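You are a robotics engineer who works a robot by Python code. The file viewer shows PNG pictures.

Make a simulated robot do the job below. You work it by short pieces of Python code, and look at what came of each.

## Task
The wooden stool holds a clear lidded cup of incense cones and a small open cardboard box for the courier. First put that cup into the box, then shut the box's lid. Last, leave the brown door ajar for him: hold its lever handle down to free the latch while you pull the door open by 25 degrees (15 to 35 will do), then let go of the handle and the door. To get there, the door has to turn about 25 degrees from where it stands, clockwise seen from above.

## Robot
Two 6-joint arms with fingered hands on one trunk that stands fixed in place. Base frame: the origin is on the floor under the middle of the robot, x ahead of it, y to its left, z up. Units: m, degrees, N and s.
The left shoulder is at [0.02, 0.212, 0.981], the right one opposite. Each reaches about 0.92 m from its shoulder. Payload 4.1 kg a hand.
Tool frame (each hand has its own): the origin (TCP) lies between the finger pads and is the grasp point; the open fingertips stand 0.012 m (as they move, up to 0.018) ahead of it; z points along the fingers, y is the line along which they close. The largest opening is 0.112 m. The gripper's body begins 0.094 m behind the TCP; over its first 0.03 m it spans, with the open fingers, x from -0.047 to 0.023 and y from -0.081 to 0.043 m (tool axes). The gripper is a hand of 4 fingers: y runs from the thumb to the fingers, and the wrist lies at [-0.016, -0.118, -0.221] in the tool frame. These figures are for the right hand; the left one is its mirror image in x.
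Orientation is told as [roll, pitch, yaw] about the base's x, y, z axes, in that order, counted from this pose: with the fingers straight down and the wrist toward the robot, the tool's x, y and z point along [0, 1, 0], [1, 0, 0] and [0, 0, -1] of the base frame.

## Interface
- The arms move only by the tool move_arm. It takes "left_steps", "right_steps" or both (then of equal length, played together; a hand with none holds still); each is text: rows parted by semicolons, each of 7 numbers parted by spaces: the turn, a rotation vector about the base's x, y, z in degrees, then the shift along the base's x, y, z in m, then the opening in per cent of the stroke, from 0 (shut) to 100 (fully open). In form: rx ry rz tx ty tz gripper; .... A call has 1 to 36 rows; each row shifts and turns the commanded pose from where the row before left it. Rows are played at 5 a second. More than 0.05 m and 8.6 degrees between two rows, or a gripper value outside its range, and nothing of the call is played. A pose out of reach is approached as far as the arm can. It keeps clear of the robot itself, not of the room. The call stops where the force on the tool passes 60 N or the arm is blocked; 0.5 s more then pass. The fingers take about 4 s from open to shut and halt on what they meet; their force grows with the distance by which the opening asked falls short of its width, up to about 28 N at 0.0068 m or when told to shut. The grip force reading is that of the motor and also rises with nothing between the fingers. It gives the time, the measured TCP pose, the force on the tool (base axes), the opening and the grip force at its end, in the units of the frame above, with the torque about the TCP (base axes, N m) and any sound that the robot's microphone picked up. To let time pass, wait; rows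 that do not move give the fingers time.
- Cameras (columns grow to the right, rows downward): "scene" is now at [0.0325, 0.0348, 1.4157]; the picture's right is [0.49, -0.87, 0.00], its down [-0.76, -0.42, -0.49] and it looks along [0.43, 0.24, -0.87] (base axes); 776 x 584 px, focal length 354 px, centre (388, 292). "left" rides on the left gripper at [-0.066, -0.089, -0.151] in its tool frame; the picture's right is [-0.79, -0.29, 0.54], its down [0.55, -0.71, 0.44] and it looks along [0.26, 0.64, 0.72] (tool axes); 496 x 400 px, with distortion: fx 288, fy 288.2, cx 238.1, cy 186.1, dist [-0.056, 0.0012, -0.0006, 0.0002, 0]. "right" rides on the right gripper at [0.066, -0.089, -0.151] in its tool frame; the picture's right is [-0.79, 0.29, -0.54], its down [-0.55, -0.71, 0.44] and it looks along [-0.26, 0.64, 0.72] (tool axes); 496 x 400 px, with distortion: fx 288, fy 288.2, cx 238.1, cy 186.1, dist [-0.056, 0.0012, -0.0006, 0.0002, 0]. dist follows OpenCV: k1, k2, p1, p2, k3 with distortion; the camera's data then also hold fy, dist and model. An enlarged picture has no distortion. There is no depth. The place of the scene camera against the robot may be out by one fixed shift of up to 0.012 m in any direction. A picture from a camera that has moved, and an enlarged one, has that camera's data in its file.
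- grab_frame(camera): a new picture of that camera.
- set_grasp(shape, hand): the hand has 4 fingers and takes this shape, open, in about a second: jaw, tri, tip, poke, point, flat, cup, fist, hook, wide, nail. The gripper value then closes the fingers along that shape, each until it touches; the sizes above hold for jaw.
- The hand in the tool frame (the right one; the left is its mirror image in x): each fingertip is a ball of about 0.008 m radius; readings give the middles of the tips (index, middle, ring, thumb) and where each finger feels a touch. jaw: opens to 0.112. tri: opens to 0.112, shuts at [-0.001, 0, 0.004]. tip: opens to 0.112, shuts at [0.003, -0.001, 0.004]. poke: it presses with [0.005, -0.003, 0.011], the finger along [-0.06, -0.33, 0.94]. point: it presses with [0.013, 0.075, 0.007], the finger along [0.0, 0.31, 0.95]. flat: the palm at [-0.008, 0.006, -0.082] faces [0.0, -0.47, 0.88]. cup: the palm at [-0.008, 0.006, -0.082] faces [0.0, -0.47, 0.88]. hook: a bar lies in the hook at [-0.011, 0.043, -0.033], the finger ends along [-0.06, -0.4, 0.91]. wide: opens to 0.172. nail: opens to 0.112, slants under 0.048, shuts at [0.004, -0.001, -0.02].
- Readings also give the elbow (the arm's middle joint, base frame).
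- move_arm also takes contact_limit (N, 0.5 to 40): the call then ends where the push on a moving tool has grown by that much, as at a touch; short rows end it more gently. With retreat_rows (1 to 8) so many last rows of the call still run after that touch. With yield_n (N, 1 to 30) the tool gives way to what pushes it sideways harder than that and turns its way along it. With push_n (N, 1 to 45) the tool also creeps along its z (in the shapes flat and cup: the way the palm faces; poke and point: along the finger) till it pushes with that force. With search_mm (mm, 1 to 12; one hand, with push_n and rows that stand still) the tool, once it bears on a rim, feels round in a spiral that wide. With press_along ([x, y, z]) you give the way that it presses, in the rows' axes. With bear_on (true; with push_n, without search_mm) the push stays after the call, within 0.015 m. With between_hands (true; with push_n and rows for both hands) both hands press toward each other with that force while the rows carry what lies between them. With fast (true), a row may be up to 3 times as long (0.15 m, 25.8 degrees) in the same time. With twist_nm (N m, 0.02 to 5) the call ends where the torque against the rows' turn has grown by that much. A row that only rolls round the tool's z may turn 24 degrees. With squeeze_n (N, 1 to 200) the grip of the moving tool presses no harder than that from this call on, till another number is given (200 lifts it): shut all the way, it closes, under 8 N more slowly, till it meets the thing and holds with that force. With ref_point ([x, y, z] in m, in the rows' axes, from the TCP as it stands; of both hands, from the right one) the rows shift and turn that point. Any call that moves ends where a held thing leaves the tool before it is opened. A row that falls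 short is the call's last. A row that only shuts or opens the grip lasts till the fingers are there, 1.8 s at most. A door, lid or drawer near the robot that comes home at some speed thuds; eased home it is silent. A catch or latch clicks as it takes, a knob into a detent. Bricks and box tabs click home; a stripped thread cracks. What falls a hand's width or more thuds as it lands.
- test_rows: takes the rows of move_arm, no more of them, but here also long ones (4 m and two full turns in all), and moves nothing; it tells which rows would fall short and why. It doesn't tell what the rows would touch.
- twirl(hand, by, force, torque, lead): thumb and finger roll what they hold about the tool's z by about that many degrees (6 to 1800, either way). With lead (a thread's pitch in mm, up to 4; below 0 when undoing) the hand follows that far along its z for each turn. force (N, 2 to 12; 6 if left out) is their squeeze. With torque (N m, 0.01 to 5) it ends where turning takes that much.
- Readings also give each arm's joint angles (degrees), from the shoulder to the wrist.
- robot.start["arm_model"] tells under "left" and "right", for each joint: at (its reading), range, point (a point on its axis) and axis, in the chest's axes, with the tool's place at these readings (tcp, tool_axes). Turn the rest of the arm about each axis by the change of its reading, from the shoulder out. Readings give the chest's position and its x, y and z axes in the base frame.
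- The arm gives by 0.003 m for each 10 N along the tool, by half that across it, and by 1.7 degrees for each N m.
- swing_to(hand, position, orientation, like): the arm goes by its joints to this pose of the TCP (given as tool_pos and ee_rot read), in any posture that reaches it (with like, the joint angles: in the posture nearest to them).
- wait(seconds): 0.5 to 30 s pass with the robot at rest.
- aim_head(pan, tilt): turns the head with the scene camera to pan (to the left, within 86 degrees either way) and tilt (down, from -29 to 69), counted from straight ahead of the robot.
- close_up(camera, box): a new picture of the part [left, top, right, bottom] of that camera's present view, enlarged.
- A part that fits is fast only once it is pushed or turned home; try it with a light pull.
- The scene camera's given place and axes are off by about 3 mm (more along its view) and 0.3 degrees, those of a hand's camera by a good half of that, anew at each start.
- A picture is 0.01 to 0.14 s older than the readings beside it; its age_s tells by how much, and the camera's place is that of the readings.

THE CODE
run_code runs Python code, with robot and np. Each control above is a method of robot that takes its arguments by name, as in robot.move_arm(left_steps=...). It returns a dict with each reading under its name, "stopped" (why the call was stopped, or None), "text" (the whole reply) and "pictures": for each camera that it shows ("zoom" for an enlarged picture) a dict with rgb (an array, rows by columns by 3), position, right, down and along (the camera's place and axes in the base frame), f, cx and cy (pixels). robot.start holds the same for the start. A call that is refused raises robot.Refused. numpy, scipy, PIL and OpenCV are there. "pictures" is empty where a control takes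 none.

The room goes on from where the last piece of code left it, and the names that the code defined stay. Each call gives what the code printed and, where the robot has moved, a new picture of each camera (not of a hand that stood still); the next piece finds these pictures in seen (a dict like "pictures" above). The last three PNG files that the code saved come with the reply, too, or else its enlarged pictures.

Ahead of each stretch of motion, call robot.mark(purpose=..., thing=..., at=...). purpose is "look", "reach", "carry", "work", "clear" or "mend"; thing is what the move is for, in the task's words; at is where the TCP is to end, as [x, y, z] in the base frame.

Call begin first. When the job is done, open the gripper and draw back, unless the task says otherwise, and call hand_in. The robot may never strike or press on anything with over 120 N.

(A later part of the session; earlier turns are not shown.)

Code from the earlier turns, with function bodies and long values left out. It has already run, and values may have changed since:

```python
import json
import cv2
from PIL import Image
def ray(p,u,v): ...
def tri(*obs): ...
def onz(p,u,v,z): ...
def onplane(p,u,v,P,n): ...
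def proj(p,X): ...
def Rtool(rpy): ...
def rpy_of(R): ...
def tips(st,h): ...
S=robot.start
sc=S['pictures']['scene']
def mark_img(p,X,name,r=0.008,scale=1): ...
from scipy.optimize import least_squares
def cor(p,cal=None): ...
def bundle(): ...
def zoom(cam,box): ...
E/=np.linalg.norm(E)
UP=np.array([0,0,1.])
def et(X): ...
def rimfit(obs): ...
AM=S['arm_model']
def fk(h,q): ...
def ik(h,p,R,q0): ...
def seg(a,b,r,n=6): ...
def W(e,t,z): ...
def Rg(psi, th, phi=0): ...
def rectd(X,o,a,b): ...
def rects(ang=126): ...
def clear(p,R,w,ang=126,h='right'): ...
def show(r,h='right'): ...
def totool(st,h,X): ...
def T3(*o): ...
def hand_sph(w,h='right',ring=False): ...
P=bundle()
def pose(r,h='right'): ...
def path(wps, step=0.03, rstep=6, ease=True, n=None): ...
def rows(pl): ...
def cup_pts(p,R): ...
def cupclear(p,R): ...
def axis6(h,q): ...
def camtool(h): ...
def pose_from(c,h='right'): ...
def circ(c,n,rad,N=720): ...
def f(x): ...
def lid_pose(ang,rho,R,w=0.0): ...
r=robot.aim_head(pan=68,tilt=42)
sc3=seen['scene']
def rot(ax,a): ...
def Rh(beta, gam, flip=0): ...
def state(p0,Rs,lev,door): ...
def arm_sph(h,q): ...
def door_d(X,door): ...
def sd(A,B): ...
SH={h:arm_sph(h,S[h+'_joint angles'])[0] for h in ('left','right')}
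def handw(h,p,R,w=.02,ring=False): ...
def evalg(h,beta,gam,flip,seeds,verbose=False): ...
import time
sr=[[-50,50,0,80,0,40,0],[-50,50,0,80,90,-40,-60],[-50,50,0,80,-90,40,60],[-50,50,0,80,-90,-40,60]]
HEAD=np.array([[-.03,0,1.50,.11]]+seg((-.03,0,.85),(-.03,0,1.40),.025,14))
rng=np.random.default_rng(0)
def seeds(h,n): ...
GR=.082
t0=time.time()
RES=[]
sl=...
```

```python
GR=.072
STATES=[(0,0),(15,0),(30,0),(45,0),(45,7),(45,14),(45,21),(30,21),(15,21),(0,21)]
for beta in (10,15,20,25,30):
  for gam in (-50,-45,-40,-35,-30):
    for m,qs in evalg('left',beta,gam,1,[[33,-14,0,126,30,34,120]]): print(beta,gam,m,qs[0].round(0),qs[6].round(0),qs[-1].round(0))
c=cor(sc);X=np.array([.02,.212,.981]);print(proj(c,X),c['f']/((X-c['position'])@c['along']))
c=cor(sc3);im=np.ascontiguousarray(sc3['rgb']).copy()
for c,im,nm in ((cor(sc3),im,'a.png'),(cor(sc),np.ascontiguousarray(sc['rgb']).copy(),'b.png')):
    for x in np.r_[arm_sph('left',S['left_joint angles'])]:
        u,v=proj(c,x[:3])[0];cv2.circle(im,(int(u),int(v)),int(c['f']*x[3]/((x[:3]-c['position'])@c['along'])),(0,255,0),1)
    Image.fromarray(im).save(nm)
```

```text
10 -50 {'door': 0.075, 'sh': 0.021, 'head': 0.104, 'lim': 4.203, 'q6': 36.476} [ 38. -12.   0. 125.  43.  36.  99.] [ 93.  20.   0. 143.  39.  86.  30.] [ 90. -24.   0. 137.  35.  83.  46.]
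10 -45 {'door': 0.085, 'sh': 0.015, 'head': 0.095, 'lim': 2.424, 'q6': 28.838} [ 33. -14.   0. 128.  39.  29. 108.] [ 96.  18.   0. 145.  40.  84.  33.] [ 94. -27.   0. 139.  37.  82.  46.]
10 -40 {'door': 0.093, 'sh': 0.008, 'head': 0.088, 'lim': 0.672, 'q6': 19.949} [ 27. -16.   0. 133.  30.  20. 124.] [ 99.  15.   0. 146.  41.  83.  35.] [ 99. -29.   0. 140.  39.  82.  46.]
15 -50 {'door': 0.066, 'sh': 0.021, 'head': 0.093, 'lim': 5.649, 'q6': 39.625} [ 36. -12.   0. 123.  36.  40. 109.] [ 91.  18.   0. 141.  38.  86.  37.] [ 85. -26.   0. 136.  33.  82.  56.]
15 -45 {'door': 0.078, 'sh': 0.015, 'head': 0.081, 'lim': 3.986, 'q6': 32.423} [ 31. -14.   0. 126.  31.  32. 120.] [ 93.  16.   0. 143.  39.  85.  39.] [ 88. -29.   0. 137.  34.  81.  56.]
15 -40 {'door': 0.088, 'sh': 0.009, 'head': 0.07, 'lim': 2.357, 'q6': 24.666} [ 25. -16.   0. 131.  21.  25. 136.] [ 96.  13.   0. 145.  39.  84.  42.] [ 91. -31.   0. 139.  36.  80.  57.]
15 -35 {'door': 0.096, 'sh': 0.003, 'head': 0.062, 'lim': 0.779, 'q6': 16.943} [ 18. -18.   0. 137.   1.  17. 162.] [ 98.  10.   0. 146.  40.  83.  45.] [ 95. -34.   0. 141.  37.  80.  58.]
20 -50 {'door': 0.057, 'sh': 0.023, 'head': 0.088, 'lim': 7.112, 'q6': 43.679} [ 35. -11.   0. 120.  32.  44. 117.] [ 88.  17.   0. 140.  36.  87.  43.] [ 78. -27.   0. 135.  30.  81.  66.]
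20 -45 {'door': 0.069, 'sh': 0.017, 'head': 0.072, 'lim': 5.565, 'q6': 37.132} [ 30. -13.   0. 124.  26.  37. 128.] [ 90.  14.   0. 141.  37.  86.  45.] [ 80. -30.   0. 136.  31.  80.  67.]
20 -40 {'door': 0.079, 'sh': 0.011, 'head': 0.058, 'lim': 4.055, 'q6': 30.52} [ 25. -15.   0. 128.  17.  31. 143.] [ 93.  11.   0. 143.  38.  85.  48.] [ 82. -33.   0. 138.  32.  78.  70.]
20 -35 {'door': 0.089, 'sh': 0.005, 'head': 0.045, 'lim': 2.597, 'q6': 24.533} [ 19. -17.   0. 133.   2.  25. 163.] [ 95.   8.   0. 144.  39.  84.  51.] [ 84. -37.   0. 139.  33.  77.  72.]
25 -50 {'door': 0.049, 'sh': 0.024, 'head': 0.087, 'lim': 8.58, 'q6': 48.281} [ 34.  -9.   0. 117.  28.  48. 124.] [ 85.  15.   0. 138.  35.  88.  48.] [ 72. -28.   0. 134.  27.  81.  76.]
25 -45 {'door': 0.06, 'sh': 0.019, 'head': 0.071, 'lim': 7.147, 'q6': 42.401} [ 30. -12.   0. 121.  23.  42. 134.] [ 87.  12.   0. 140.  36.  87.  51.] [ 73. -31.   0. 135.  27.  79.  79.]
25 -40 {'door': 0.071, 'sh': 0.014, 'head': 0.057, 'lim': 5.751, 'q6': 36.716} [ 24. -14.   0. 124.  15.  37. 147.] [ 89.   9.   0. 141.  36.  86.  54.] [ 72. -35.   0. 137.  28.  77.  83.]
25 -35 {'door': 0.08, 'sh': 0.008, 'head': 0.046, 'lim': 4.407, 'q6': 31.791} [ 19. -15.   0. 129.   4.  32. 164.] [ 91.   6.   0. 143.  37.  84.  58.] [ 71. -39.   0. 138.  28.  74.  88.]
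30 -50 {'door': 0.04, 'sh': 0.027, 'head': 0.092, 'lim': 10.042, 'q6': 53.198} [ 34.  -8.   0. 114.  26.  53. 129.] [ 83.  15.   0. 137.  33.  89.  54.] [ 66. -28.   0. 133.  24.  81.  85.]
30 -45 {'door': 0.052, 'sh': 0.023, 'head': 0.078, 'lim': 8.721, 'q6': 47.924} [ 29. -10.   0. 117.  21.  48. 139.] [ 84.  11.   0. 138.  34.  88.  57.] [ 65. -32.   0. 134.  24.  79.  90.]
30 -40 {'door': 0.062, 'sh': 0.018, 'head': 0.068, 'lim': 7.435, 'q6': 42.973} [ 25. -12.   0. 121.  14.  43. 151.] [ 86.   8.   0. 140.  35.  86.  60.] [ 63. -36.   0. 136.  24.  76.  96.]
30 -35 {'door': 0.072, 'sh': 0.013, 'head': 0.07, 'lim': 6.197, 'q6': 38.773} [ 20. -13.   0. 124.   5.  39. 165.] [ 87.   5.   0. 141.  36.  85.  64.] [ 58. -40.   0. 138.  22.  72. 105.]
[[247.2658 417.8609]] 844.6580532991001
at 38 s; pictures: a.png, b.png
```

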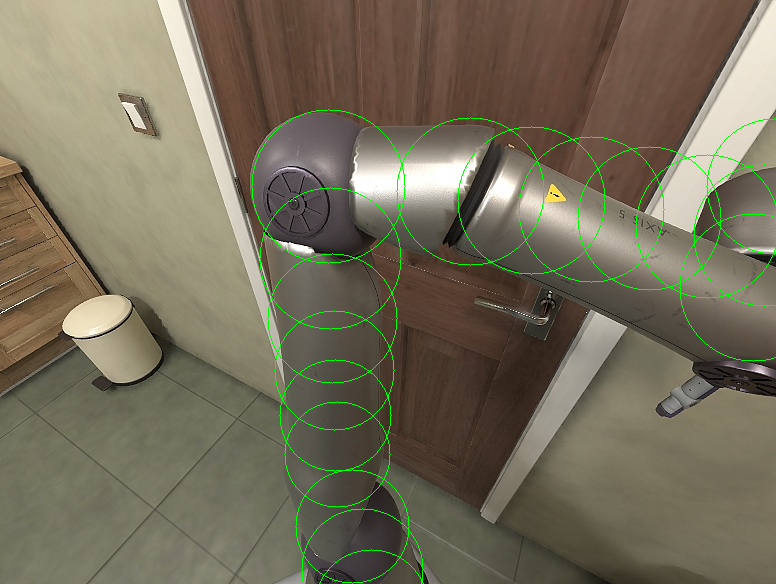

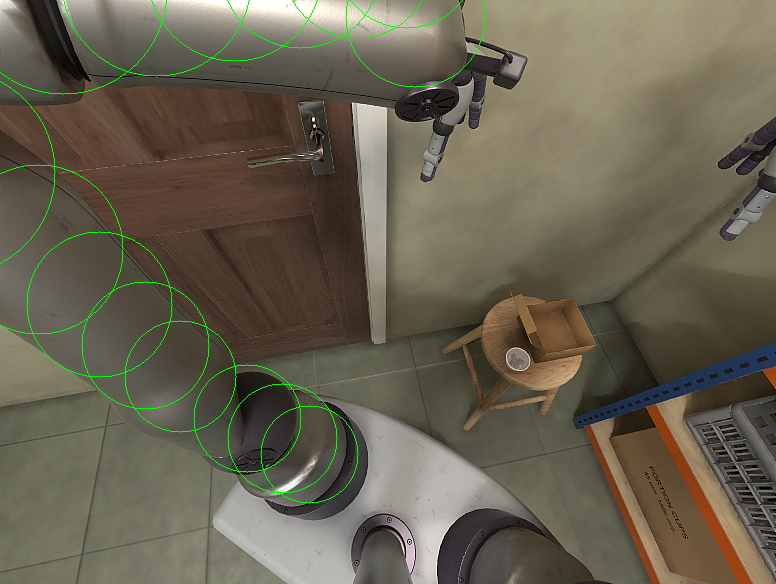

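```python
RS=Rh(20,-45,1);BAR=W(.543,.023+GR,1.022);P0=BAR+.005*RS[:,2]
PREL=P0-.075*RS[:,2]+W(-.015,0,0)
qL0=np.array(S['left_joint angles']);qpre,er=ik('left',PREL,RS,[30,-13,0,124,26,37,128]);print(qpre,er,et(PREL),rpy_of(RS))
def report(q,dr=0,w=.06):
    p,R,pts=fk('left',q);A=arm_sph('left',q)[1];H=handw('left',p,R,w)
    return f"{et(p).round(3)} hand-door {(door_d(H[:,:3],dr)-H[:,3]).min():.3f} emax {(H[:,:3]@E+H[:,3]).max():.3f} arm-door {(door_d(A[:,:3],dr)-A[:,3]).min():.3f} sh {sd(np.r_[A[6:],H],SH['left']):.3f} upper {sd(H,A[:5]):.3f} head {sd(np.r_[A,H],HEAD):.3f} {np.round(q)}"
for s in np.linspace(0,1,11): print(report(qL0*(1-s)+qpre*s,w=.112))
print()
q=qpre
seq=[fk('left',qL0*(1-s)+qpre*s)[:2]+(50,) for s in np.linspace(0,1,9)]
for lev,dr in [(0,0),(15,0),(30,0),(45,0),(45,5),(45,10),(45,15),(45,18),(45,20),(45,21),(30,21),(15,21),(0,21)]:
    p,R=state(P0,RS,lev,dr);q,er=ik('left',p,R,q);print(lev,dr,report(q,dr,.02),round(er,4));seq.append((p,R,20))
B=rot(UP,-21)
for d in (.03,.06,.09,.12):
    p2=p+B@W(-.25*d,d,.2*d);q,er=ik('left',p2,R,q);print(d,report(q,21,.06),round(er,4));seq.append((p2,R,50))
print(robot.test_rows(left_steps=rows(seq))['text'])
```

```text
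[ 44.9868 -23.3999   0.     126.5471  30.9752  50.7285 115.2467] 2.6503694717943535e-10 [0.4815 0.1445 1.0389] [  45.       70.     -140.2751]
[ 0.437 -0.155  1.101] hand-door 0.142 emax 0.507 arm-door 0.163 sh 0.273 upper 0.202 head 0.176 [-34.   1.   0. 118. -49.  48.  57.]
[ 0.454 -0.113  1.077] hand-door 0.087 emax 0.538 arm-door 0.122 sh 0.272 upper 0.199 head 0.177 [-26.  -1.   0. 119. -41.  48.  63.]
[ 0.464 -0.075  1.059] hand-door 0.052 emax 0.553 arm-door 0.093 sh 0.270 upper 0.196 head 0.177 [-18.  -4.   0. 120. -33.  49.  68.]
[ 0.469 -0.04   1.045] hand-door 0.046 emax 0.555 arm-door 0.077 sh 0.262 upper 0.193 head 0.176 [-10.  -6.   0. 120. -25.  49.  74.]
[ 0.471 -0.008  1.035] hand-door 0.055 emax 0.546 arm-door 0.072 sh 0.260 upper 0.190 head 0.174 [ -2.  -9.   0. 121. -17.  49.  80.]
[0.472 0.021 1.029] hand-door 0.064 emax 0.537 arm-door 0.078 sh 0.249 upper 0.187 head 0.171 [  6. -11.   0. 122.  -9.  49.  86.]
[0.473 0.047 1.026] hand-door 0.057 emax 0.544 arm-door 0.092 sh 0.233 upper 0.182 head 0.166 [ 13. -14.   0. 123.  -1.  50.  92.]
[0.475 0.071 1.026] hand-door 0.058 emax 0.543 arm-door 0.114 sh 0.214 upper 0.176 head 0.161 [ 21. -16.   0. 124.   7.  50.  98.]
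[0.476 0.096 1.029] hand-door 0.071 emax 0.530 arm-door 0.141 sh 0.194 upper 0.171 head 0.154 [ 29. -18.   0. 125.  15.  50. 104.]
[0.479 0.12  1.033] hand-door 0.094 emax 0.507 arm-door 0.158 sh 0.179 upper 0.165 head 0.147 [ 37. -21.   0. 126.  23.  50. 109.]
[0.481 0.144 1.039] hand-door 0.087 emax 0.514 arm-door 0.176 sh 0.171 upper 0.160 head 0.139 [ 45. -23.   0. 127.  31.  51. 115.]

0 0 [0.546 0.091 1.021] hand-door 0.038 emax 0.563 arm-door 0.119 sh 0.229 upper 0.167 head 0.160 [ 30. -13.   0. 124.  26.  37. 128.] 0.0
15 0 [0.546 0.089 1.003] hand-door 0.038 emax 0.563 arm-door 0.099 sh 0.197 upper 0.156 head 0.168 [ 48.  -5.   0. 123.  56.  50.  94.] 0.0
30 0 [0.546 0.082 0.987] hand-door 0.038 emax 0.563 arm-door 0.092 sh 0.175 upper 0.147 head 0.185 [ 59.   5.   0. 124.  71.  63.  75.] 0.0
45 0 [0.546 0.071 0.973] hand-door 0.038 emax 0.563 arm-door 0.088 sh 0.163 upper 0.141 head 0.204 [ 63.  17.   0. 126.  79.  76.  63.] 0.0
45 5 [0.487 0.078 0.973] hand-door 0.038 emax 0.505 arm-door 0.088 sh 0.138 upper 0.126 head 0.202 [ 68.  15.   0. 132.  71.  79.  59.] 0.0
45 10 [0.429 0.09  0.973] hand-door 0.038 emax 0.458 arm-door 0.087 sh 0.119 upper 0.103 head 0.200 [ 74.  14.   0. 136.  62.  82.  54.] 0.0
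45 15 [0.372 0.107 0.973] hand-door 0.038 emax 0.418 arm-door 0.087 sh 0.066 upper 0.082 head 0.200 [ 81.  14.   0. 140.  51.  84.  50.] 0.0
45 18 [0.339 0.119 0.973] hand-door 0.038 emax 0.395 arm-door 0.078 sh 0.039 upper 0.068 head 0.200 [ 86.  14.   0. 141.  44.  85.  48.] 0.0
45 20 [0.317 0.129 0.973] hand-door 0.038 emax 0.380 arm-door 0.072 sh 0.023 upper 0.060 head 0.200 [ 89.  14.   0. 141.  39.  86.  46.] 0.0
45 21 [0.306 0.134 0.973] hand-door 0.038 emax 0.372 arm-door 0.069 sh 0.017 upper 0.057 head 0.200 [ 91.  14.   0. 141.  37.  86.  45.] 0.0
30 21 [0.31  0.144 0.987] hand-door 0.038 emax 0.377 arm-door 0.087 sh 0.024 upper 0.064 head 0.174 [ 90.  -1.   0. 139.  36.  85.  51.] 0.0
15 21 [0.313 0.151 1.003] hand-door 0.038 emax 0.376 arm-door 0.087 sh 0.032 upper 0.072 head 0.147 [ 88. -16.   0. 138.  34.  84.  57.] 0.0
0 21 [0.314 0.153 1.021] hand-door 0.038 emax 0.368 arm-door 0.089 sh 0.040 upper 0.082 head 0.072 [ 81. -30.   0. 136.  31.  80.  67.] 0.0
0.03 [0.317 0.184 1.027] hand-door 0.039 emax 0.372 arm-door 0.095 sh 0.057 upper 0.088 head 0.097 [ 89. -26.   0. 131.  30.  84.  61.] 0.0
0.06 [0.321 0.215 1.033] hand-door 0.046 emax 0.376 arm-door 0.102 sh 0.076 upper 0.094 head 0.123 [ 94. -21.   0. 126.  28.  88.  56.] 0.0
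0.09 [0.325 0.245 1.039] hand-door 0.054 emax 0.379 arm-door 0.109 sh 0.099 upper 0.105 head 0.146 [ 99. -17.   0. 120.  28.  91.  53.] 0.0
0.12 [0.329 0.276 1.045] hand-door 0.061 emax 0.383 arm-door 0.110 sh 0.125 upper 0.120 head 0.154 [102. -13.   0. 114.  27.  94.  52.] 0.0
left hand would fall short: row 18, 19, 20, 21, 22, 23 (row 18: the arm would meet the robot's body; short by 0.011 m and 1.0 degrees; another posture of the arm reaches the last pose)
left fingertips at the last pose, as now bent (base frame): [[0.064, 0.424, 0.982], [0.055, 0.404, 0.986], [0.042, 0.386, 0.993], [0.099, 0.429, 1.104]]
at 38 s; pictures: scene
```

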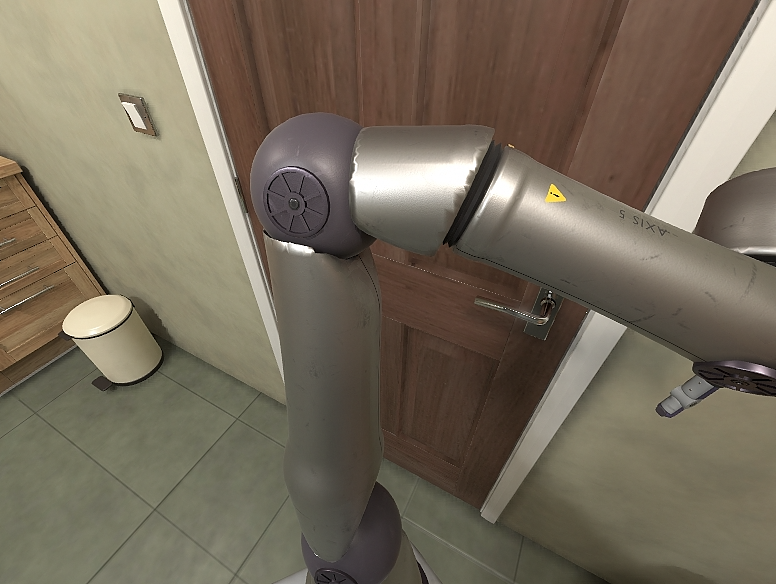

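```python
def trial(beta,gam,flip,D,seed,gr=.072,lev=40):
    Rs=Rh(beta,gam,flip);p0=W(.543,.023+gr,1.022)+.005*Rs[:,2]
    qp,er=ik('left',p0-.06*Rs[:,2],Rs,seed)
    seq=[fk('left',qL0*(1-s)+qp*s)[:2]+(20,) for s in np.linspace(0,1,9)]
    for l,d in [(0,0),(lev/2,0),(lev,0),(lev,D/3),(lev,2*D/3),(lev,D),(lev/2,D),(0,D)]: seq.append(state(p0,Rs,l,d)+(20,))
    return robot.test_rows(left_steps=rows(seq))['text'].split('\n')[0][:170]
t0=time.time()
for args in ((20,-45,1),(30,-50,1),(20,-55,1),(35,-45,1)):
    for D in (19,20,21,22):
        t=trial(*args,D,[30,-13,0,124,26,37,128]);print(args,D,t)
        if 'every' not in t: break
for args in ((70,-40,0),(80,-35,0),(60,-50,0)):
    for D in (20,22,24):
        t=trial(*args,D,[55,-12,0,128,90,35,-90]);print(args,D,t)
        if 'every' not in t: break
print(time.time()-t0)
```

```text
(20, -45, 1) 19 every row is in reach
(20, -45, 1) 20 every row is in reach
(20, -45, 1) 21 left hand would fall short: row 14, 15, 16 (row 14: the arm would meet the robot's body; short by 0.005 m and 0.0 degrees; another posture of the arm reaches the last pos
(30, -50, 1) 19 every row is in reach
(30, -50, 1) 20 every row is in reach
(30, -50, 1) 21 left hand would fall short: row 14, 15 (row 14: the arm would meet the robot's body; short by 0.004 m and 0.0 degrees; another posture of the arm reaches the last pose)
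(20, -55, 1) 19 every row is in reach
(20, -55, 1) 20 every row is in reach
(20, -55, 1) 21 every row is in reach
(20, -55, 1) 22 left hand would fall short: row 14, 15, 16 (row 14: the arm would meet the robot's body; short by 0.007 m and 1.0 degrees; another posture of the arm reaches the last pos
(35, -45, 1) 19 every row is in reach
(35, -45, 1) 20 every row is in reach
(35, -45, 1) 21 left hand would fall short: row 14, 15 (row 14: the arm would meet the robot's body; short by 0.009 m and 1.0 degrees; another posture of the arm reaches the last pose)
(70, -40, 0) 20 every row is in reach
(70, -40, 0) 22 every row is in reach
(70, -40, 0) 24 left hand would fall short: row 14, 15, 16 (row 14: the arm would meet the robot's body; short by 0.018 m and 1.0 degrees; no clear posture reaches the last pose from her
(80, -35, 0) 20 every row is in reach
(80, -35, 0) 22 left hand would fall short: row 15, 16 (row 15: the arm would meet the robot's body; short by 0.015 m and 13.0 degrees; another posture of the arm reaches the last pose)
(60, -50, 0) 20 every row is in reach
(60, -50, 0) 22 every row is in reach
(60, -50, 0) 24 left hand would fall short: row 14, 15, 16 (row 14: the arm would meet the robot's body; short by 0.013 m and 1.0 degrees; no clear posture reaches the last pose from her
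2.3919894695281982
at 38 s; pictures: scene
```

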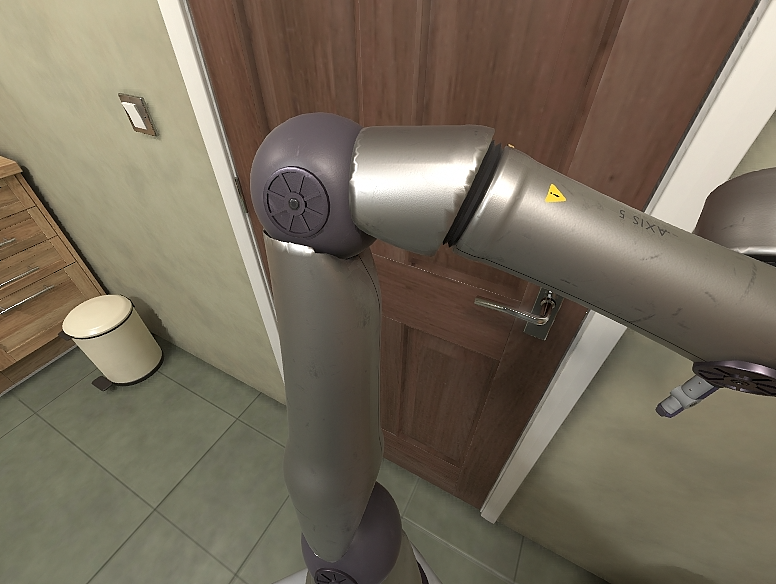

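```python
RS=Rh(20,-46,1);P0=BAR+.007*RS[:,2]
PREL=P0-.065*RS[:,2]+W(-.015,0,0)
qpre,er=ik('left',PREL,RS,[30,-13,0,124,26,37,128])
def lever_sph(lev=0,dr=0):
    L=np.array(seg(W(.6,.023,1.022),W(.543,.023,1.022),.01)+seg(W(.543,.023,1.022),W(.54,.138,1.022),.0085,12))
    L[:,:3]=[state(x[:3],np.eye(3),lev,dr)[0] for x in L];return L
N=26;u=np.linspace(0,1,N+1);u=.4*u+.6*(3*u**2-2*u**3)
pl=[];pL,RL=pose(r,'left');q=qL0
for s in u:
    p_,R_,_=fk('left',qL0*(1-s)+qpre*s);p_=p_-E*.018*np.sin(np.pi*s);pl.append((p_,R_,100-48*s))
pl[0]=(pL,RL,100)
cl=[]
for p_,R_,g in pl:
    H=handw('left',p_,R_,g*.00112);cl.append((sd(H,lever_sph()),(H[:,:3]@E+H[:,3]).max()))
print(np.array(cl).min(0),np.array(cl).max(0),max(np.linalg.norm([float(v) for v in x.split()[:3]]) for x in rows(pl).split(';')))
pR,RR=pose(r,'right');REST=W(.29,-.50,.72)
plr=path([(pR,RR,12),(REST,RR,100)],n=N)
t=robot.test_rows(left_steps=rows(pl),right_steps=rows(plr))['text'];print(t,ik('right',REST,RR,r['right_joint angles']))
assert 'every row' in t and np.array(cl)[:,0].min()>.025
robot.mark(purpose="reach",thing="lever handle of the brown door",at=[float(x) for x in P0])
r=robot.set_grasp(shape="tri",hand="left")
r=robot.move_arm(left_steps=rows(pl),right_steps=rows(plr));show(r,'left')
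```

```text
[0.0091 0.5044] [0.1849 0.5398] 9.409175787495949
every row is in reach
left fingertips at the last pose, as now bent (base frame): [[0.277, 0.416, 0.974], [0.275, 0.394, 0.978], [0.27, 0.372, 0.985], [0.308, 0.432, 1.096]]
right fingertips at the last pose, as now bent (base frame): [[0.549, -0.185, 0.715], [0.561, -0.196, 0.722], [0.534, -0.221, 0.775], [0.533, -0.212, 0.719]] (array([ -2.354 ,  46.5353,   0.    , 119.3288,   5.5722, -23.964 , -67.5851]), np.float64(1.4469034166858916e-11))
Traceback (most recent call last):
  File "code47", line 20, in <module>
    assert 'every row' in t and np.array(cl)[:,0].min()>.025
           ^^^^^^^^^^^^^^^^^^^^^^^^^^^^^^^^^^^^^^^^^^^^^^^^^
AssertionError
at 38 s; pictures: scene
```

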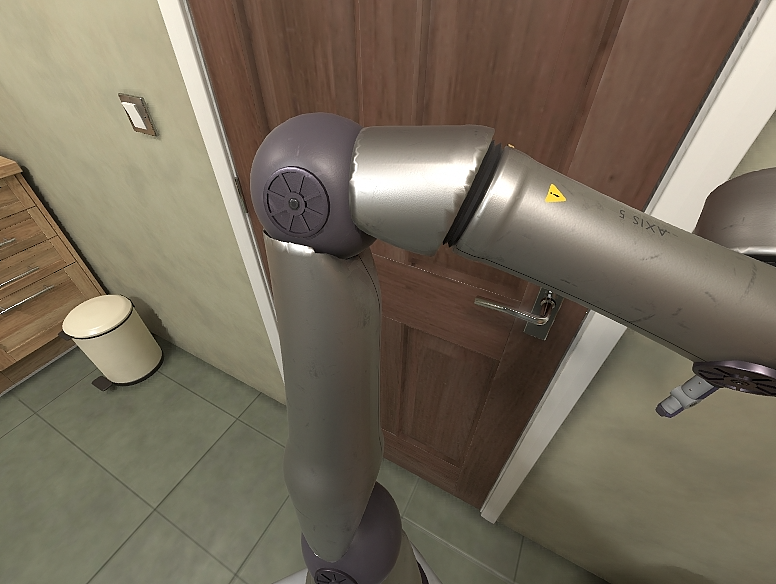

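```python
N=30;u=np.linspace(0,1,N+1);u=.4*u+.6*(3*u**2-2*u**3);pl=[]
for s in u:
    p_,R_,_=fk('left',qL0*(1-s)+qpre*s);p_=p_-E*.042*np.sin(np.pi*s);pl.append((p_,R_,100-48*s))
pl[0]=(pL,RL,100);cl=[];q=qL0
for p_,R_,g in pl:
    H=handw('left',p_,R_,g*.00112);q,er=ik('left',p_,R_,q);cl.append((sd(H,lever_sph()),(H[:,:3]@E+H[:,3]).max(),sd(arm_sph('left',q)[1],HEAD),er))
cl=np.array(cl);print(cl.min(0),cl.max(0),q)
plr=path([(pR,RR,12),(REST,RR,100)],n=N)
t=robot.test_rows(left_steps=rows(pl),right_steps=rows(plr))['text'];print(t.split('\n')[0])
assert 'every row' in t and cl[:,0].min()>.025 and cl[:,2].min()>.05
robot.mark(purpose="reach",thing="lever handle of the brown door",at=[float(x) for x in P0])
r=robot.set_grasp(shape="tri",hand="left")
r=robot.move_arm(left_steps=rows(pl),right_steps=rows(plr));show(r,'left')
```

```text
[0.0271 0.4964 0.1432 0.    ] [0.1849 0.5258 0.1786 0.    ] [ 43.3424 -21.5862   0.     125.9645  31.1999  49.5719 115.314 ]
every row is in reach
45.1 stopped: None
   left_tool_pos [0.2894, 0.4191, 1.0351]
   left_ee_rot [45.7, 70.1, -140.5]
   left_ft_force [0.2, -0.7, 0.0]
   left_torque [-0.02, -0.03, 0.01]
   left_gripper_width 0.0584
   left_finger_force 0.1
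   left_shape tri
   left_fingertips [[-0.0091, 0.0363, 0.004], [0.0113, 0.0376, 0.004], [0.027, -0.0223, -0.0452], [0.0003, -0.0385, 0.0025]]
   left_joint angles [43.3, -21.9, 0.0, 126.2, 31.0, 49.5, 115.6]
   left_elbow [-0.0579, 0.2653, 1.3429]
   left joints allow a turn about the tool's z of [30.0, -130.0]
at 45 s; pictures: scene, right, left
```

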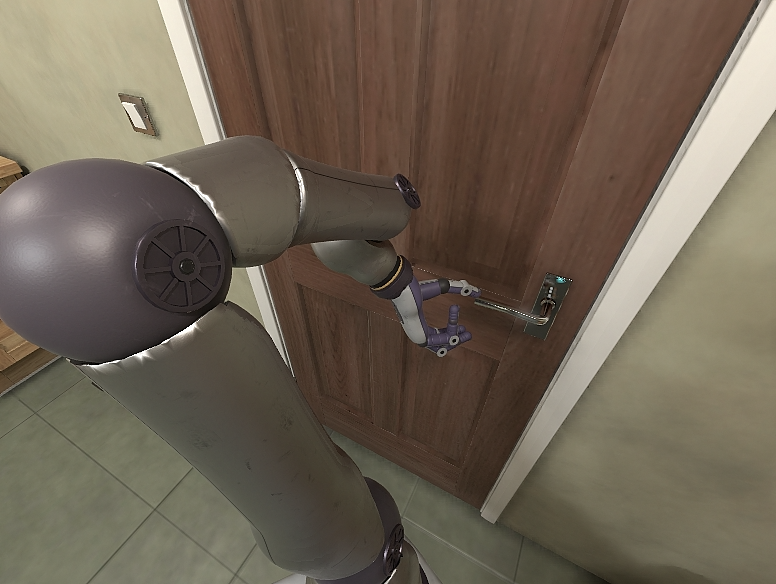

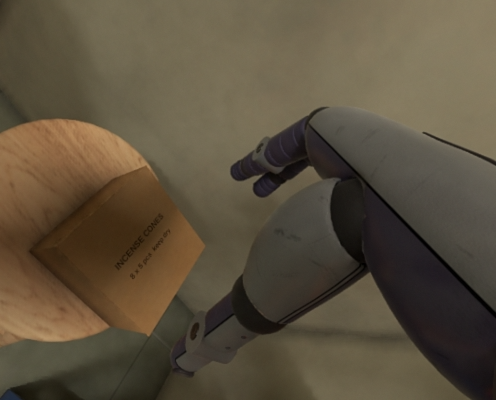

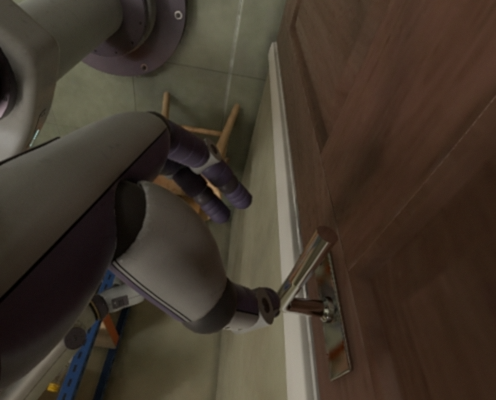

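```python
L1=zoom("left",[250,210,380,340]);S1=zoom("scene",[420,255,600,375]);L2=zoom("left",[270,230,420,400])
Ls=lever_sph()[:,:3]
mark_img(cor(L1),np.r_[Ls,tips(r,'left')],'a.png',r=.0003);mark_img(cor(S1),np.r_[Ls,tips(r,'left')],'b.png',r=.0003);mark_img(cor(L2),np.array([P['plate '+k] for k in ('tr','tl','br','bl')]),'c.png',r=.0003)
```

```text
at 45 s; pictures: a.png, b.png, c.png
```

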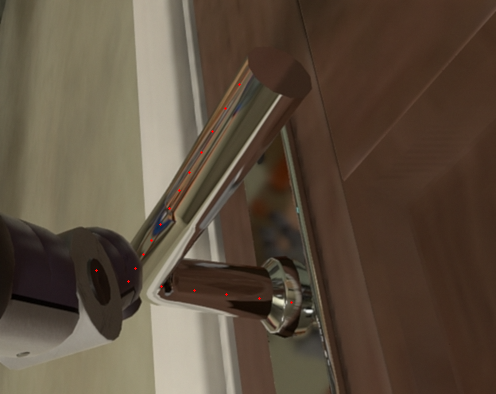

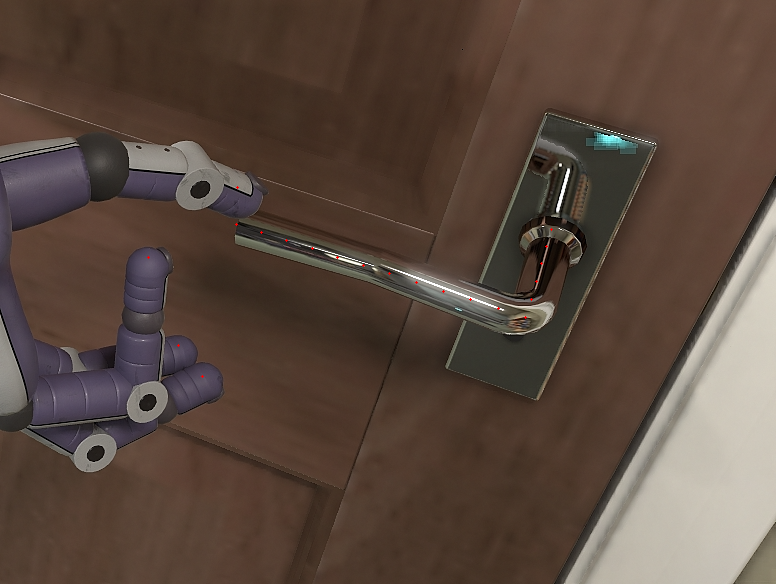

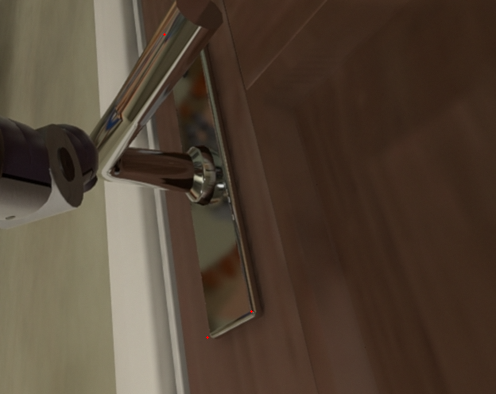

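```python
for dv in (0,7):
  for nm,a,b in (('end',(L1,279,71),(S1,237,233-dv)),('kink',(L1,187,222),(S1,377,268-dv)),('rose',(L1,283,297),(S1,553,245-dv)),('plate tl',(L2,254,314),(S1,546,113-dv)),('plate tr',(L2,210,336),(S1,656,144-dv))):
    X,e=T3(a,b);print(dv,nm,et(X),e,et(tri(a,(cor(b[0]),)+b[1:])[0]))
L3=zoom("left",[190,160,310,340]);mark_img(cor(L3),tips(r,'left'),'a.png')
```

```text
0 end [0.5497 0.1373 1.013 ] [0.0031 0.0031] [0.5474 0.1373 1.0137]
0 kink [0.5431 0.0799 1.0256] [0.0032 0.0032] [0.5415 0.08   1.0255]
0 rose [0.598  0.0199 1.0178] [0.0015 0.0015] [0.596  0.0201 1.0178]
0 plate tl [0.5995 0.0413 1.078 ] [0.0012 0.0012] [0.5975 0.0411 1.0773]
0 plate tr [0.5992 0.0008 1.078 ] [0.0007 0.0007] [0.5975 0.0007 1.0773]
7 end [0.5498 0.1384 1.0149] [0.0019 0.0019] [0.5475 0.1384 1.0157]
7 kink [0.5434 0.0809 1.0271] [0.002 0.002] [0.5418 0.0811 1.027 ]
7 rose [0.5983 0.0209 1.0194] [0.0001 0.0001] [0.5963 0.0211 1.0194]
7 plate tl [0.5999 0.042  1.0792] [0.0001 0.0001] [0.5979 0.0419 1.0786]
7 plate tr [0.5997 0.0016 1.0793] [0.0006 0.0006] [0.5979 0.0016 1.0785]
at 45 s; pictures: a.png
```

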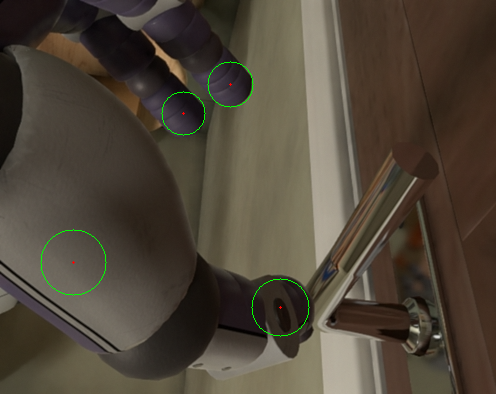

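```python
SP=W(.604,.0215,1.020);HINGE=W(.600,.752,0);BAR=W(.5485,.094,1.0195);P0=BAR+.007*RS[:,2]
def cmd_pose(r,h):
    # commanded position, from the fingertips that test_rows gives
    t=robot.test_rows(**{h+'_steps':"0 0 0 0 0 0 50"})['text'];line=[l for l in t.split('\n') if l.startswith(h+' fingertips')][0]
    X=np.array(json.loads(line.split(': ')[1]));p,R=pose(r,h);return p+(X-tips(r,h)).mean(0),R
p,R=pose(r,'left');print(p,cmd_pose(r,'left')[0],PREL)
pl=path([(p,R,52),(P0,RS,46)],step=.016)
print([round(sd(handw('left',p_,R_,g*.00112),lever_sph()+[*W(.005,0,-.003),0]),3) for p_,R_,g in pl])
r=robot.move_arm(left_steps=rows(pl));show(r,'left')
if r['stopped'] is None and 'left_touch' not in r:
    r=robot.move_arm(left_steps="0 0 0 0 0 0 0; 0 0 0 0 0 0 0",squeeze_n=200);show(r,'left')
S2=zoom("scene",[440,255,600,375]);L4=zoom("left",[190,130,370,310])
```

```text
[0.2894 0.4191 1.0351] [0.2888 0.4192 1.0367] [0.2896 0.4184 1.0358]
[np.float64(0.045), np.float64(0.04), np.float64(0.034), np.float64(0.026), np.float64(0.02), np.float64(0.018), np.float64(0.017), np.float64(0.015)]
46.9 stopped: None
   left_tool_pos [0.3688, 0.4212, 1.0175]
   left_ee_rot [45.3, 70.1, -140.9]
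   left_ft_force [0.2, -0.1, 0.5]
   left_torque [0.01, 0.02, -0.03]
   left_gripper_width 0.0517
   left_finger_force 0.1
   left_shape tri
   left_fingertips [[-0.0087, 0.0346, 0.0045], [0.0109, 0.0332, 0.0042], [0.0268, -0.0217, -0.0464], [-0.0006, -0.0356, 0.0035]]
   left_joint angles [30.8, -11.7, 0.0, 122.7, 27.3, 37.8, 125.7]
   left_elbow [-0.0154, 0.3192, 1.3362]
   left joints allow a turn about the tool's z of [20.0, -130.0]
49.6 stopped: None
   left_tool_pos [0.3681, 0.4207, 1.0174]
   left_ee_rot [45.5, 70.1, -140.8]
   left_ft_force [3.0, -0.3, -0.8]
   left_mean force [0.48, -0.01, -0.22]
   left_torque [0.01, -0.04, 0.01]
   left_gripper_width 0.0023
   left_finger_force 22.4
   left_shape tri
   left_fingertips [[-0.0061, 0.0039, 0.0041], [0.011, 0.0089, 0.0039], [0.0273, -0.0244, -0.0572], [-0.0007, -0.0098, 0.0024]]
   left_touch [[-0.0063, 0.0065, -0.0149], [0.0133, 0.0033, 0.0018], None, [0.0012, -0.0088, -0.0065]]
   left_joint angles [30.8, -11.5, 0.0, 122.8, 27.4, 37.6, 125.7]
   left_elbow [-0.0107, 0.3215, 1.3383]
   left joints allow a turn about the tool's z of [20.0, -130.0]
at 50 s; pictures: scene, right, left, 116_zoom.png, 117_zoom.png
```

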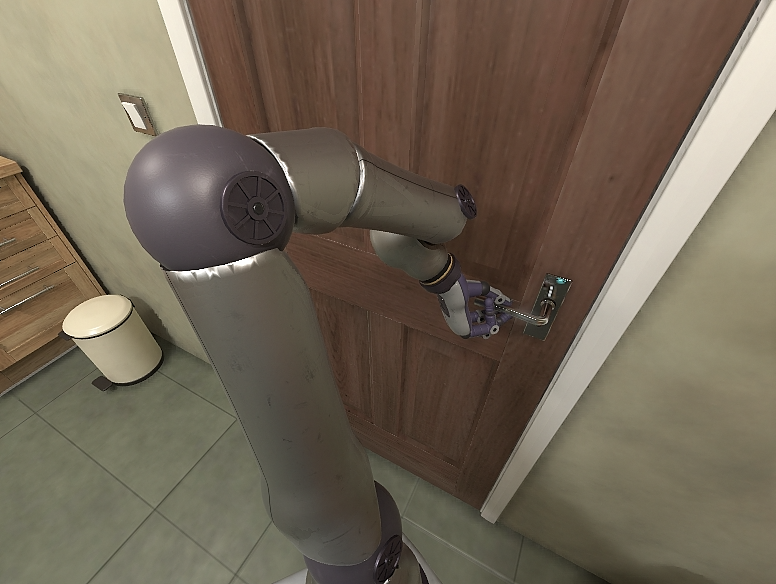

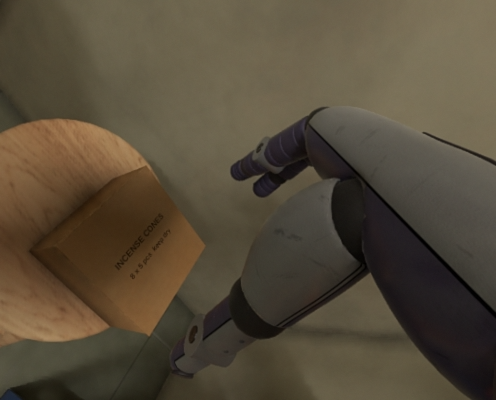

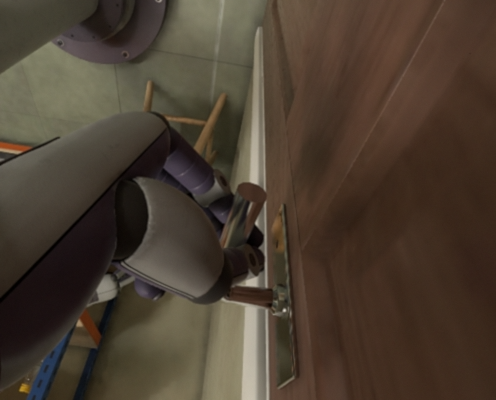

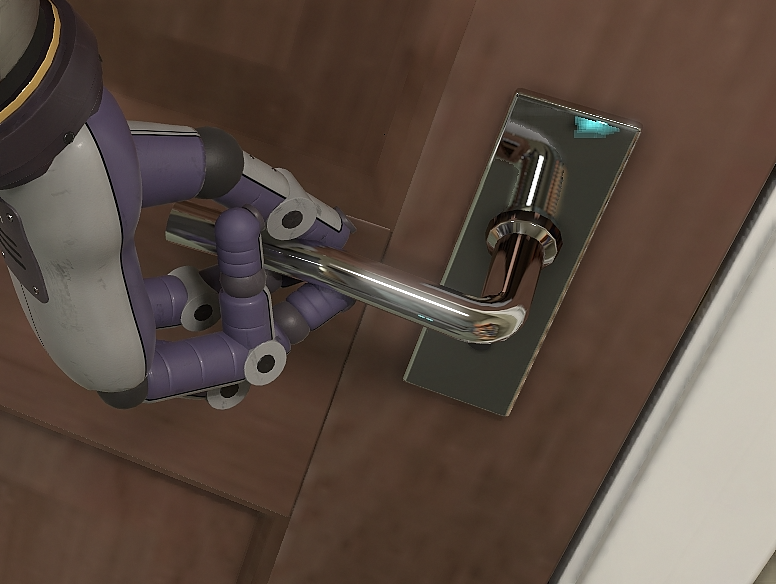

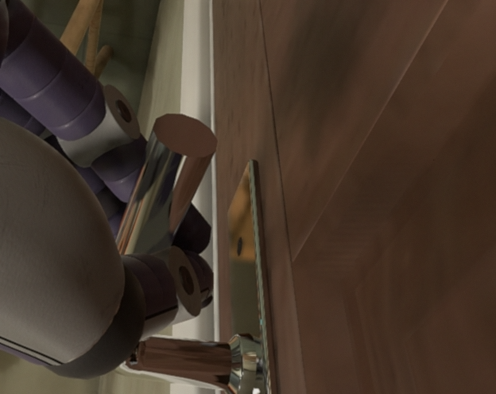

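```python
PH,RH=pose(r,'left')
def arc(sts,g=0): return [state(PH,RH,l,d)+(g,) for l,d in sts]
robot.mark(purpose="work",thing="lever handle of the brown door",at=[float(x) for x in state(PH,RH,40,0)[0]])
r=robot.move_arm(left_steps=rows(arc([(l,0) for l in np.linspace(0,33,11)])),contact_limit=28);show(r,'left');print(et(r['left_ft_force']))
S3=zoom("scene",[440,255,600,375])
```

```text
52.1 stopped: None
   left_tool_pos [0.3763, 0.4128, 0.9837]
   left_ee_rot [107.6, 52.2, -84.6]
   left_ft_force [0.7, 0.2, 1.9]
   left_torque [0.01, 0.1, -0.03]
   left_gripper_width 0.0
   left_finger_force 27.6
   left_shape tri
   left_fingertips [[-0.0057, 0.002, 0.0042], [0.0111, -0.0008, 0.0003], [0.0269, -0.023, -0.0634], [0.0008, -0.0063, 0.0019]]
   left_touch [None, None, None, [0.0012, -0.0162, -0.0412]]
   left_joint angles [59.0, 7.8, 0.0, 123.2, 72.4, 66.2, 73.5]
   left_elbow [0.0654, 0.4077, 1.295]
   left joints allow a turn about the tool's z of [50.0, -90.0]
[ 0.6662 -0.2935  1.9   ]
at 52 s; pictures: scene, left, 120_zoom.png
```

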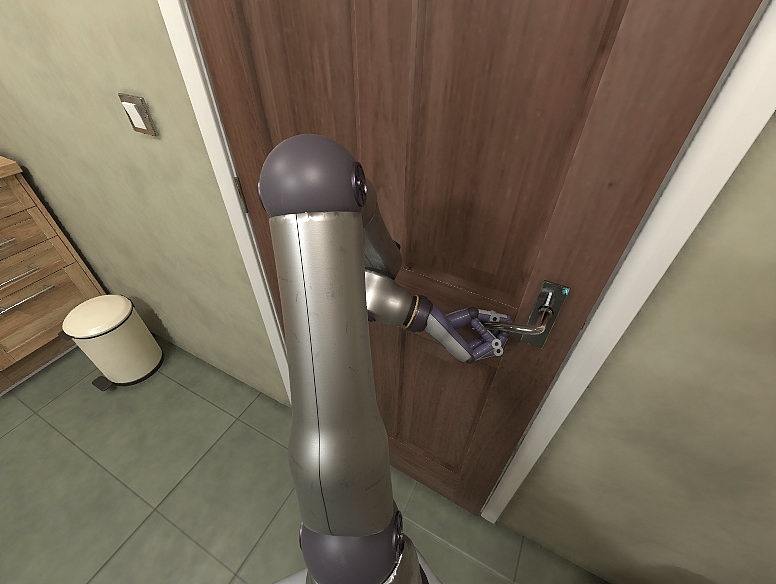

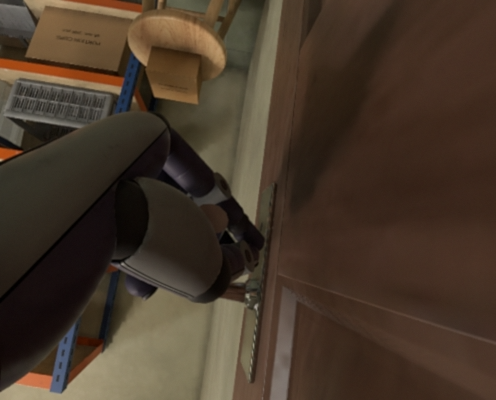

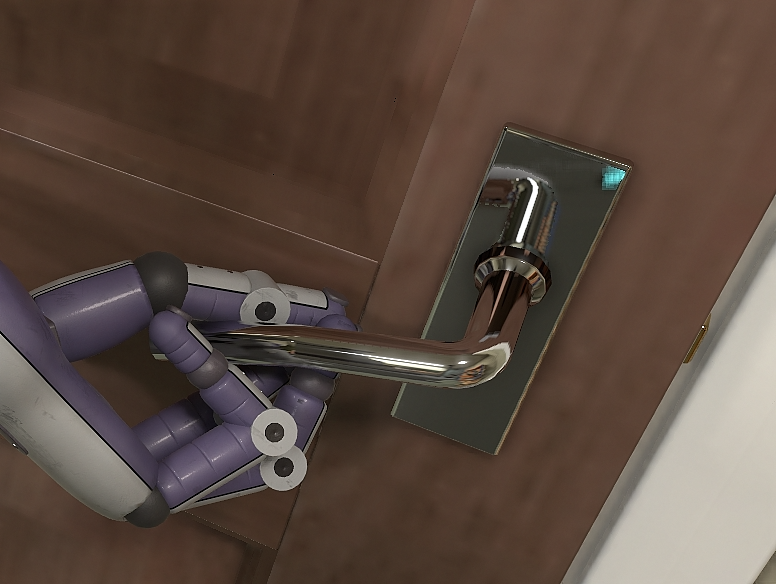

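```python
ref={k:onplane(cor(S2),*uv,.5998*E,E) for k,uv in {'tl':(516,92),'tr':(641,127),'br':(506,416),'bl':(404,380)}.items()}
def door_angle(pic,obs):
    s=least_squares(lambda x:np.concatenate([proj(cor(pic),state(ref[k],np.eye(3),0,x[0])[0])[0]-uv for k,uv in obs.items()]),[2.]);return s.x[0],np.abs(s.fun).max()
da=door_angle(S3,{'tl':(506,126),'tr':(633,164),'br':(496,455),'bl':(391,415)});print(da)
B=rot(UP,-da[0]);spw=state(W(.5485,.0215,1.02),np.eye(3),0,da[0])[0]
X=onplane(cor(S3),293,346,spw,B@E);d=et(B.T@(X-spw));print(d,np.degrees(np.arctan2(-d[2],d[1])))
X=onplane(cor(S2),324,267,W(.5485,.0215,1.02),E);print(et(X-W(.5485,.0215,1.02)))
for D in (19.5,20,20.5,21,22):
    print(D,robot.test_rows(left_steps=rows(arc([(33,0),(33,D/3),(33,2*D/3),(33,D),(22,D),(11,D),(0,D)])))['text'].split('\n')[0][:150])
```

```text
(np.float64(1.7004635099726582), np.float64(1.7326783233095853))
[-0.      0.059  -0.0282] 25.53143907913962
[ 0.      0.06   -0.0048]
19.5 every row is in reach
20 every row is in reach
20.5 every row is in reach
21 every row is in reach
22 every row is in reach
at 52 s; pictures: scene
```

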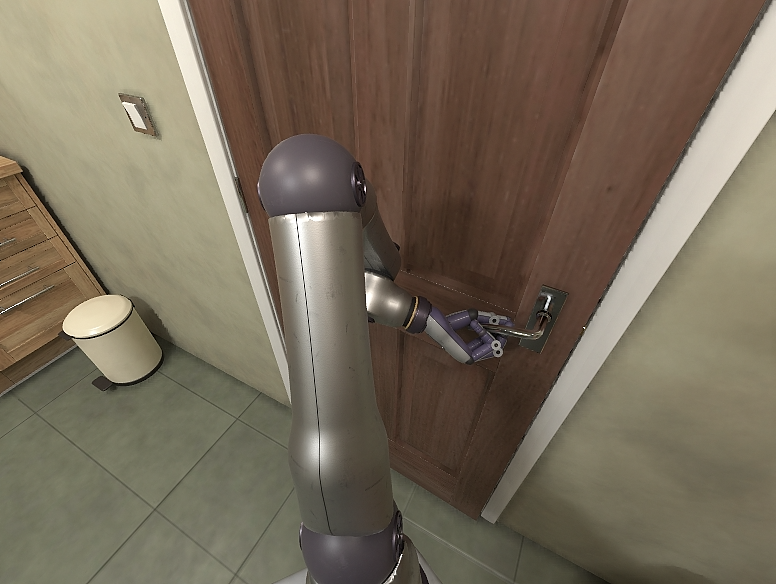

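```python
S4=zoom("scene",[440,255,600,375]);L5=zoom("left",[150,150,330,330])
```

```text
at 52 s; pictures: 128_zoom.png, 129_zoom.png
```

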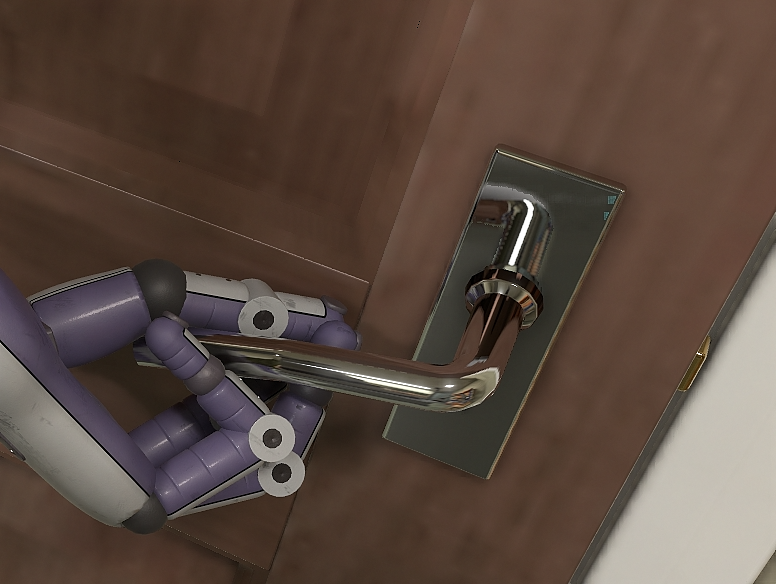

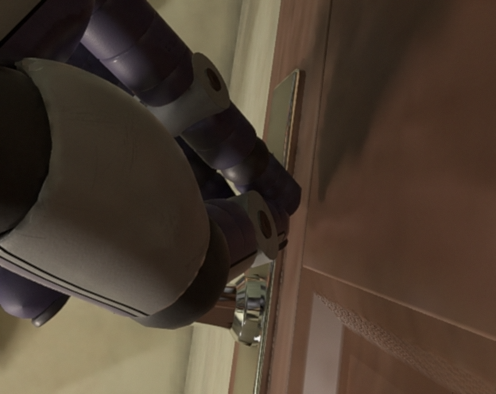

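```python
print(door_angle(S4,{'tl':(496,147),'tr':(626,187),'br':(488,479),'bl':(383,437)}))
D=19.5;u=np.linspace(0,1,37);s=.15*u+.85*(3*u**2-2*u**3)
sts=[(33+4*min(1,x/.2),D*y) for x,y in zip(u,s)]
pl=arc(sts)
assert 'every row' in robot.test_rows(left_steps=rows(pl))['text']
robot.mark(purpose="work",thing="brown door",at=[float(x) for x in pl[-1][0]])
r=robot.move_arm(left_steps=rows(pl));show(r,'left');print(et(r['left_ft_force']))
```

```text
(np.float64(2.7449165769261583), np.float64(1.7355705341078647))
52.9 stopped: stopped in row 1 (left hand): the held thing left the tool; the commanded pose is now the measured one
   left_tool_pos [0.376, 0.4118, 0.9833]
   left_ee_rot [108.2, 52.1, -84.2]
   left_ft_force [-0.2, 0.9, 1.8]
   left_torque [0.06, 0.12, -0.07]
   left_gripper_width 0.0002
   left_finger_force 13.7
   left_shape tri
   left_fingertips [[-0.0055, 0.0012, 0.0036], [0.0108, 0.0006, 0.0014], [0.0287, -0.0242, -0.0637], [0.0008, -0.0063, 0.0019]]
   left_touch [None, None, [0.024, -0.0065, -0.0451], [-0.0056, -0.0213, -0.0635]]
   left_joint angles [59.1, 8.1, 0.0, 123.4, 72.7, 66.4, 72.8]
   left_elbow [0.0658, 0.4073, 1.2958]
   left joints allow a turn about the tool's z of [50.0, -90.0]
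   stopped in row 1 (left hand) the held thing left the tool; the commanded pose is now the measured one
[0.4214 0.82   1.8   ]
at 53 s; pictures: scene
```

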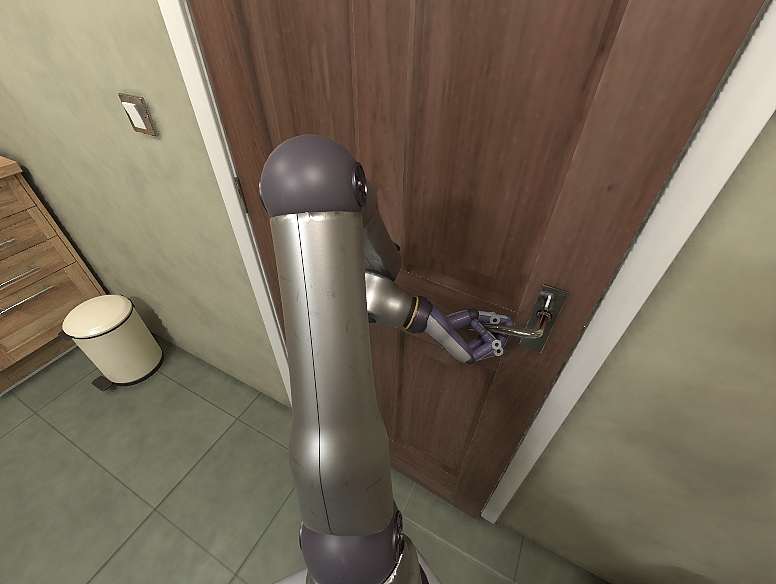

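```python
p,R=pose(r,'left')
pl=[]
for x,y in zip(u,s):
    k=min(1,x/.25);pl.append(state(PH+W(0,-.005*k,0),RH,33.5+6.5*k,D*y)+(0,))
pl[0]=(p,R,0)
t=robot.test_rows(left_steps=rows(pl))['text'];print(t.split('\n')[0]);assert 'every row' in t
robot.mark(purpose="work",thing="brown door",at=[float(x) for x in pl[-1][0]])
r=robot.move_arm(left_steps=rows(pl));show(r,'left');print(et(r['left_ft_force']))
```

```text
every row is in reach
60.5 stopped: None
   left_tool_pos [0.1701, 0.303, 0.9798]
   left_ee_rot [113.3, 46.3, -99.4]
   left_ft_force [-0.2, 3.2, 1.9]
   left_torque [0.02, 0.01, -0.05]
   left_gripper_width 0.0002
   left_finger_force 3.1
   left_shape tri
   left_fingertips [[-0.0055, 0.0012, 0.0036], [0.0113, 0.0018, 0.0029], [0.0269, -0.0238, -0.0586], [0.002, -0.0093, 0.0016]]
   left_touch [None, None, None, [0.0008, -0.0209, -0.045]]
   left_joint angles [86.7, 7.9, 0.0, 141.1, 41.1, 84.9, 48.8]
   left_elbow [0.0261, 0.4177, 1.2903]
   left joints allow a turn about the tool's z of [20.0, -90.0]
[1.8913 2.589  1.9   ]
at 61 s; pictures: scene, left
```

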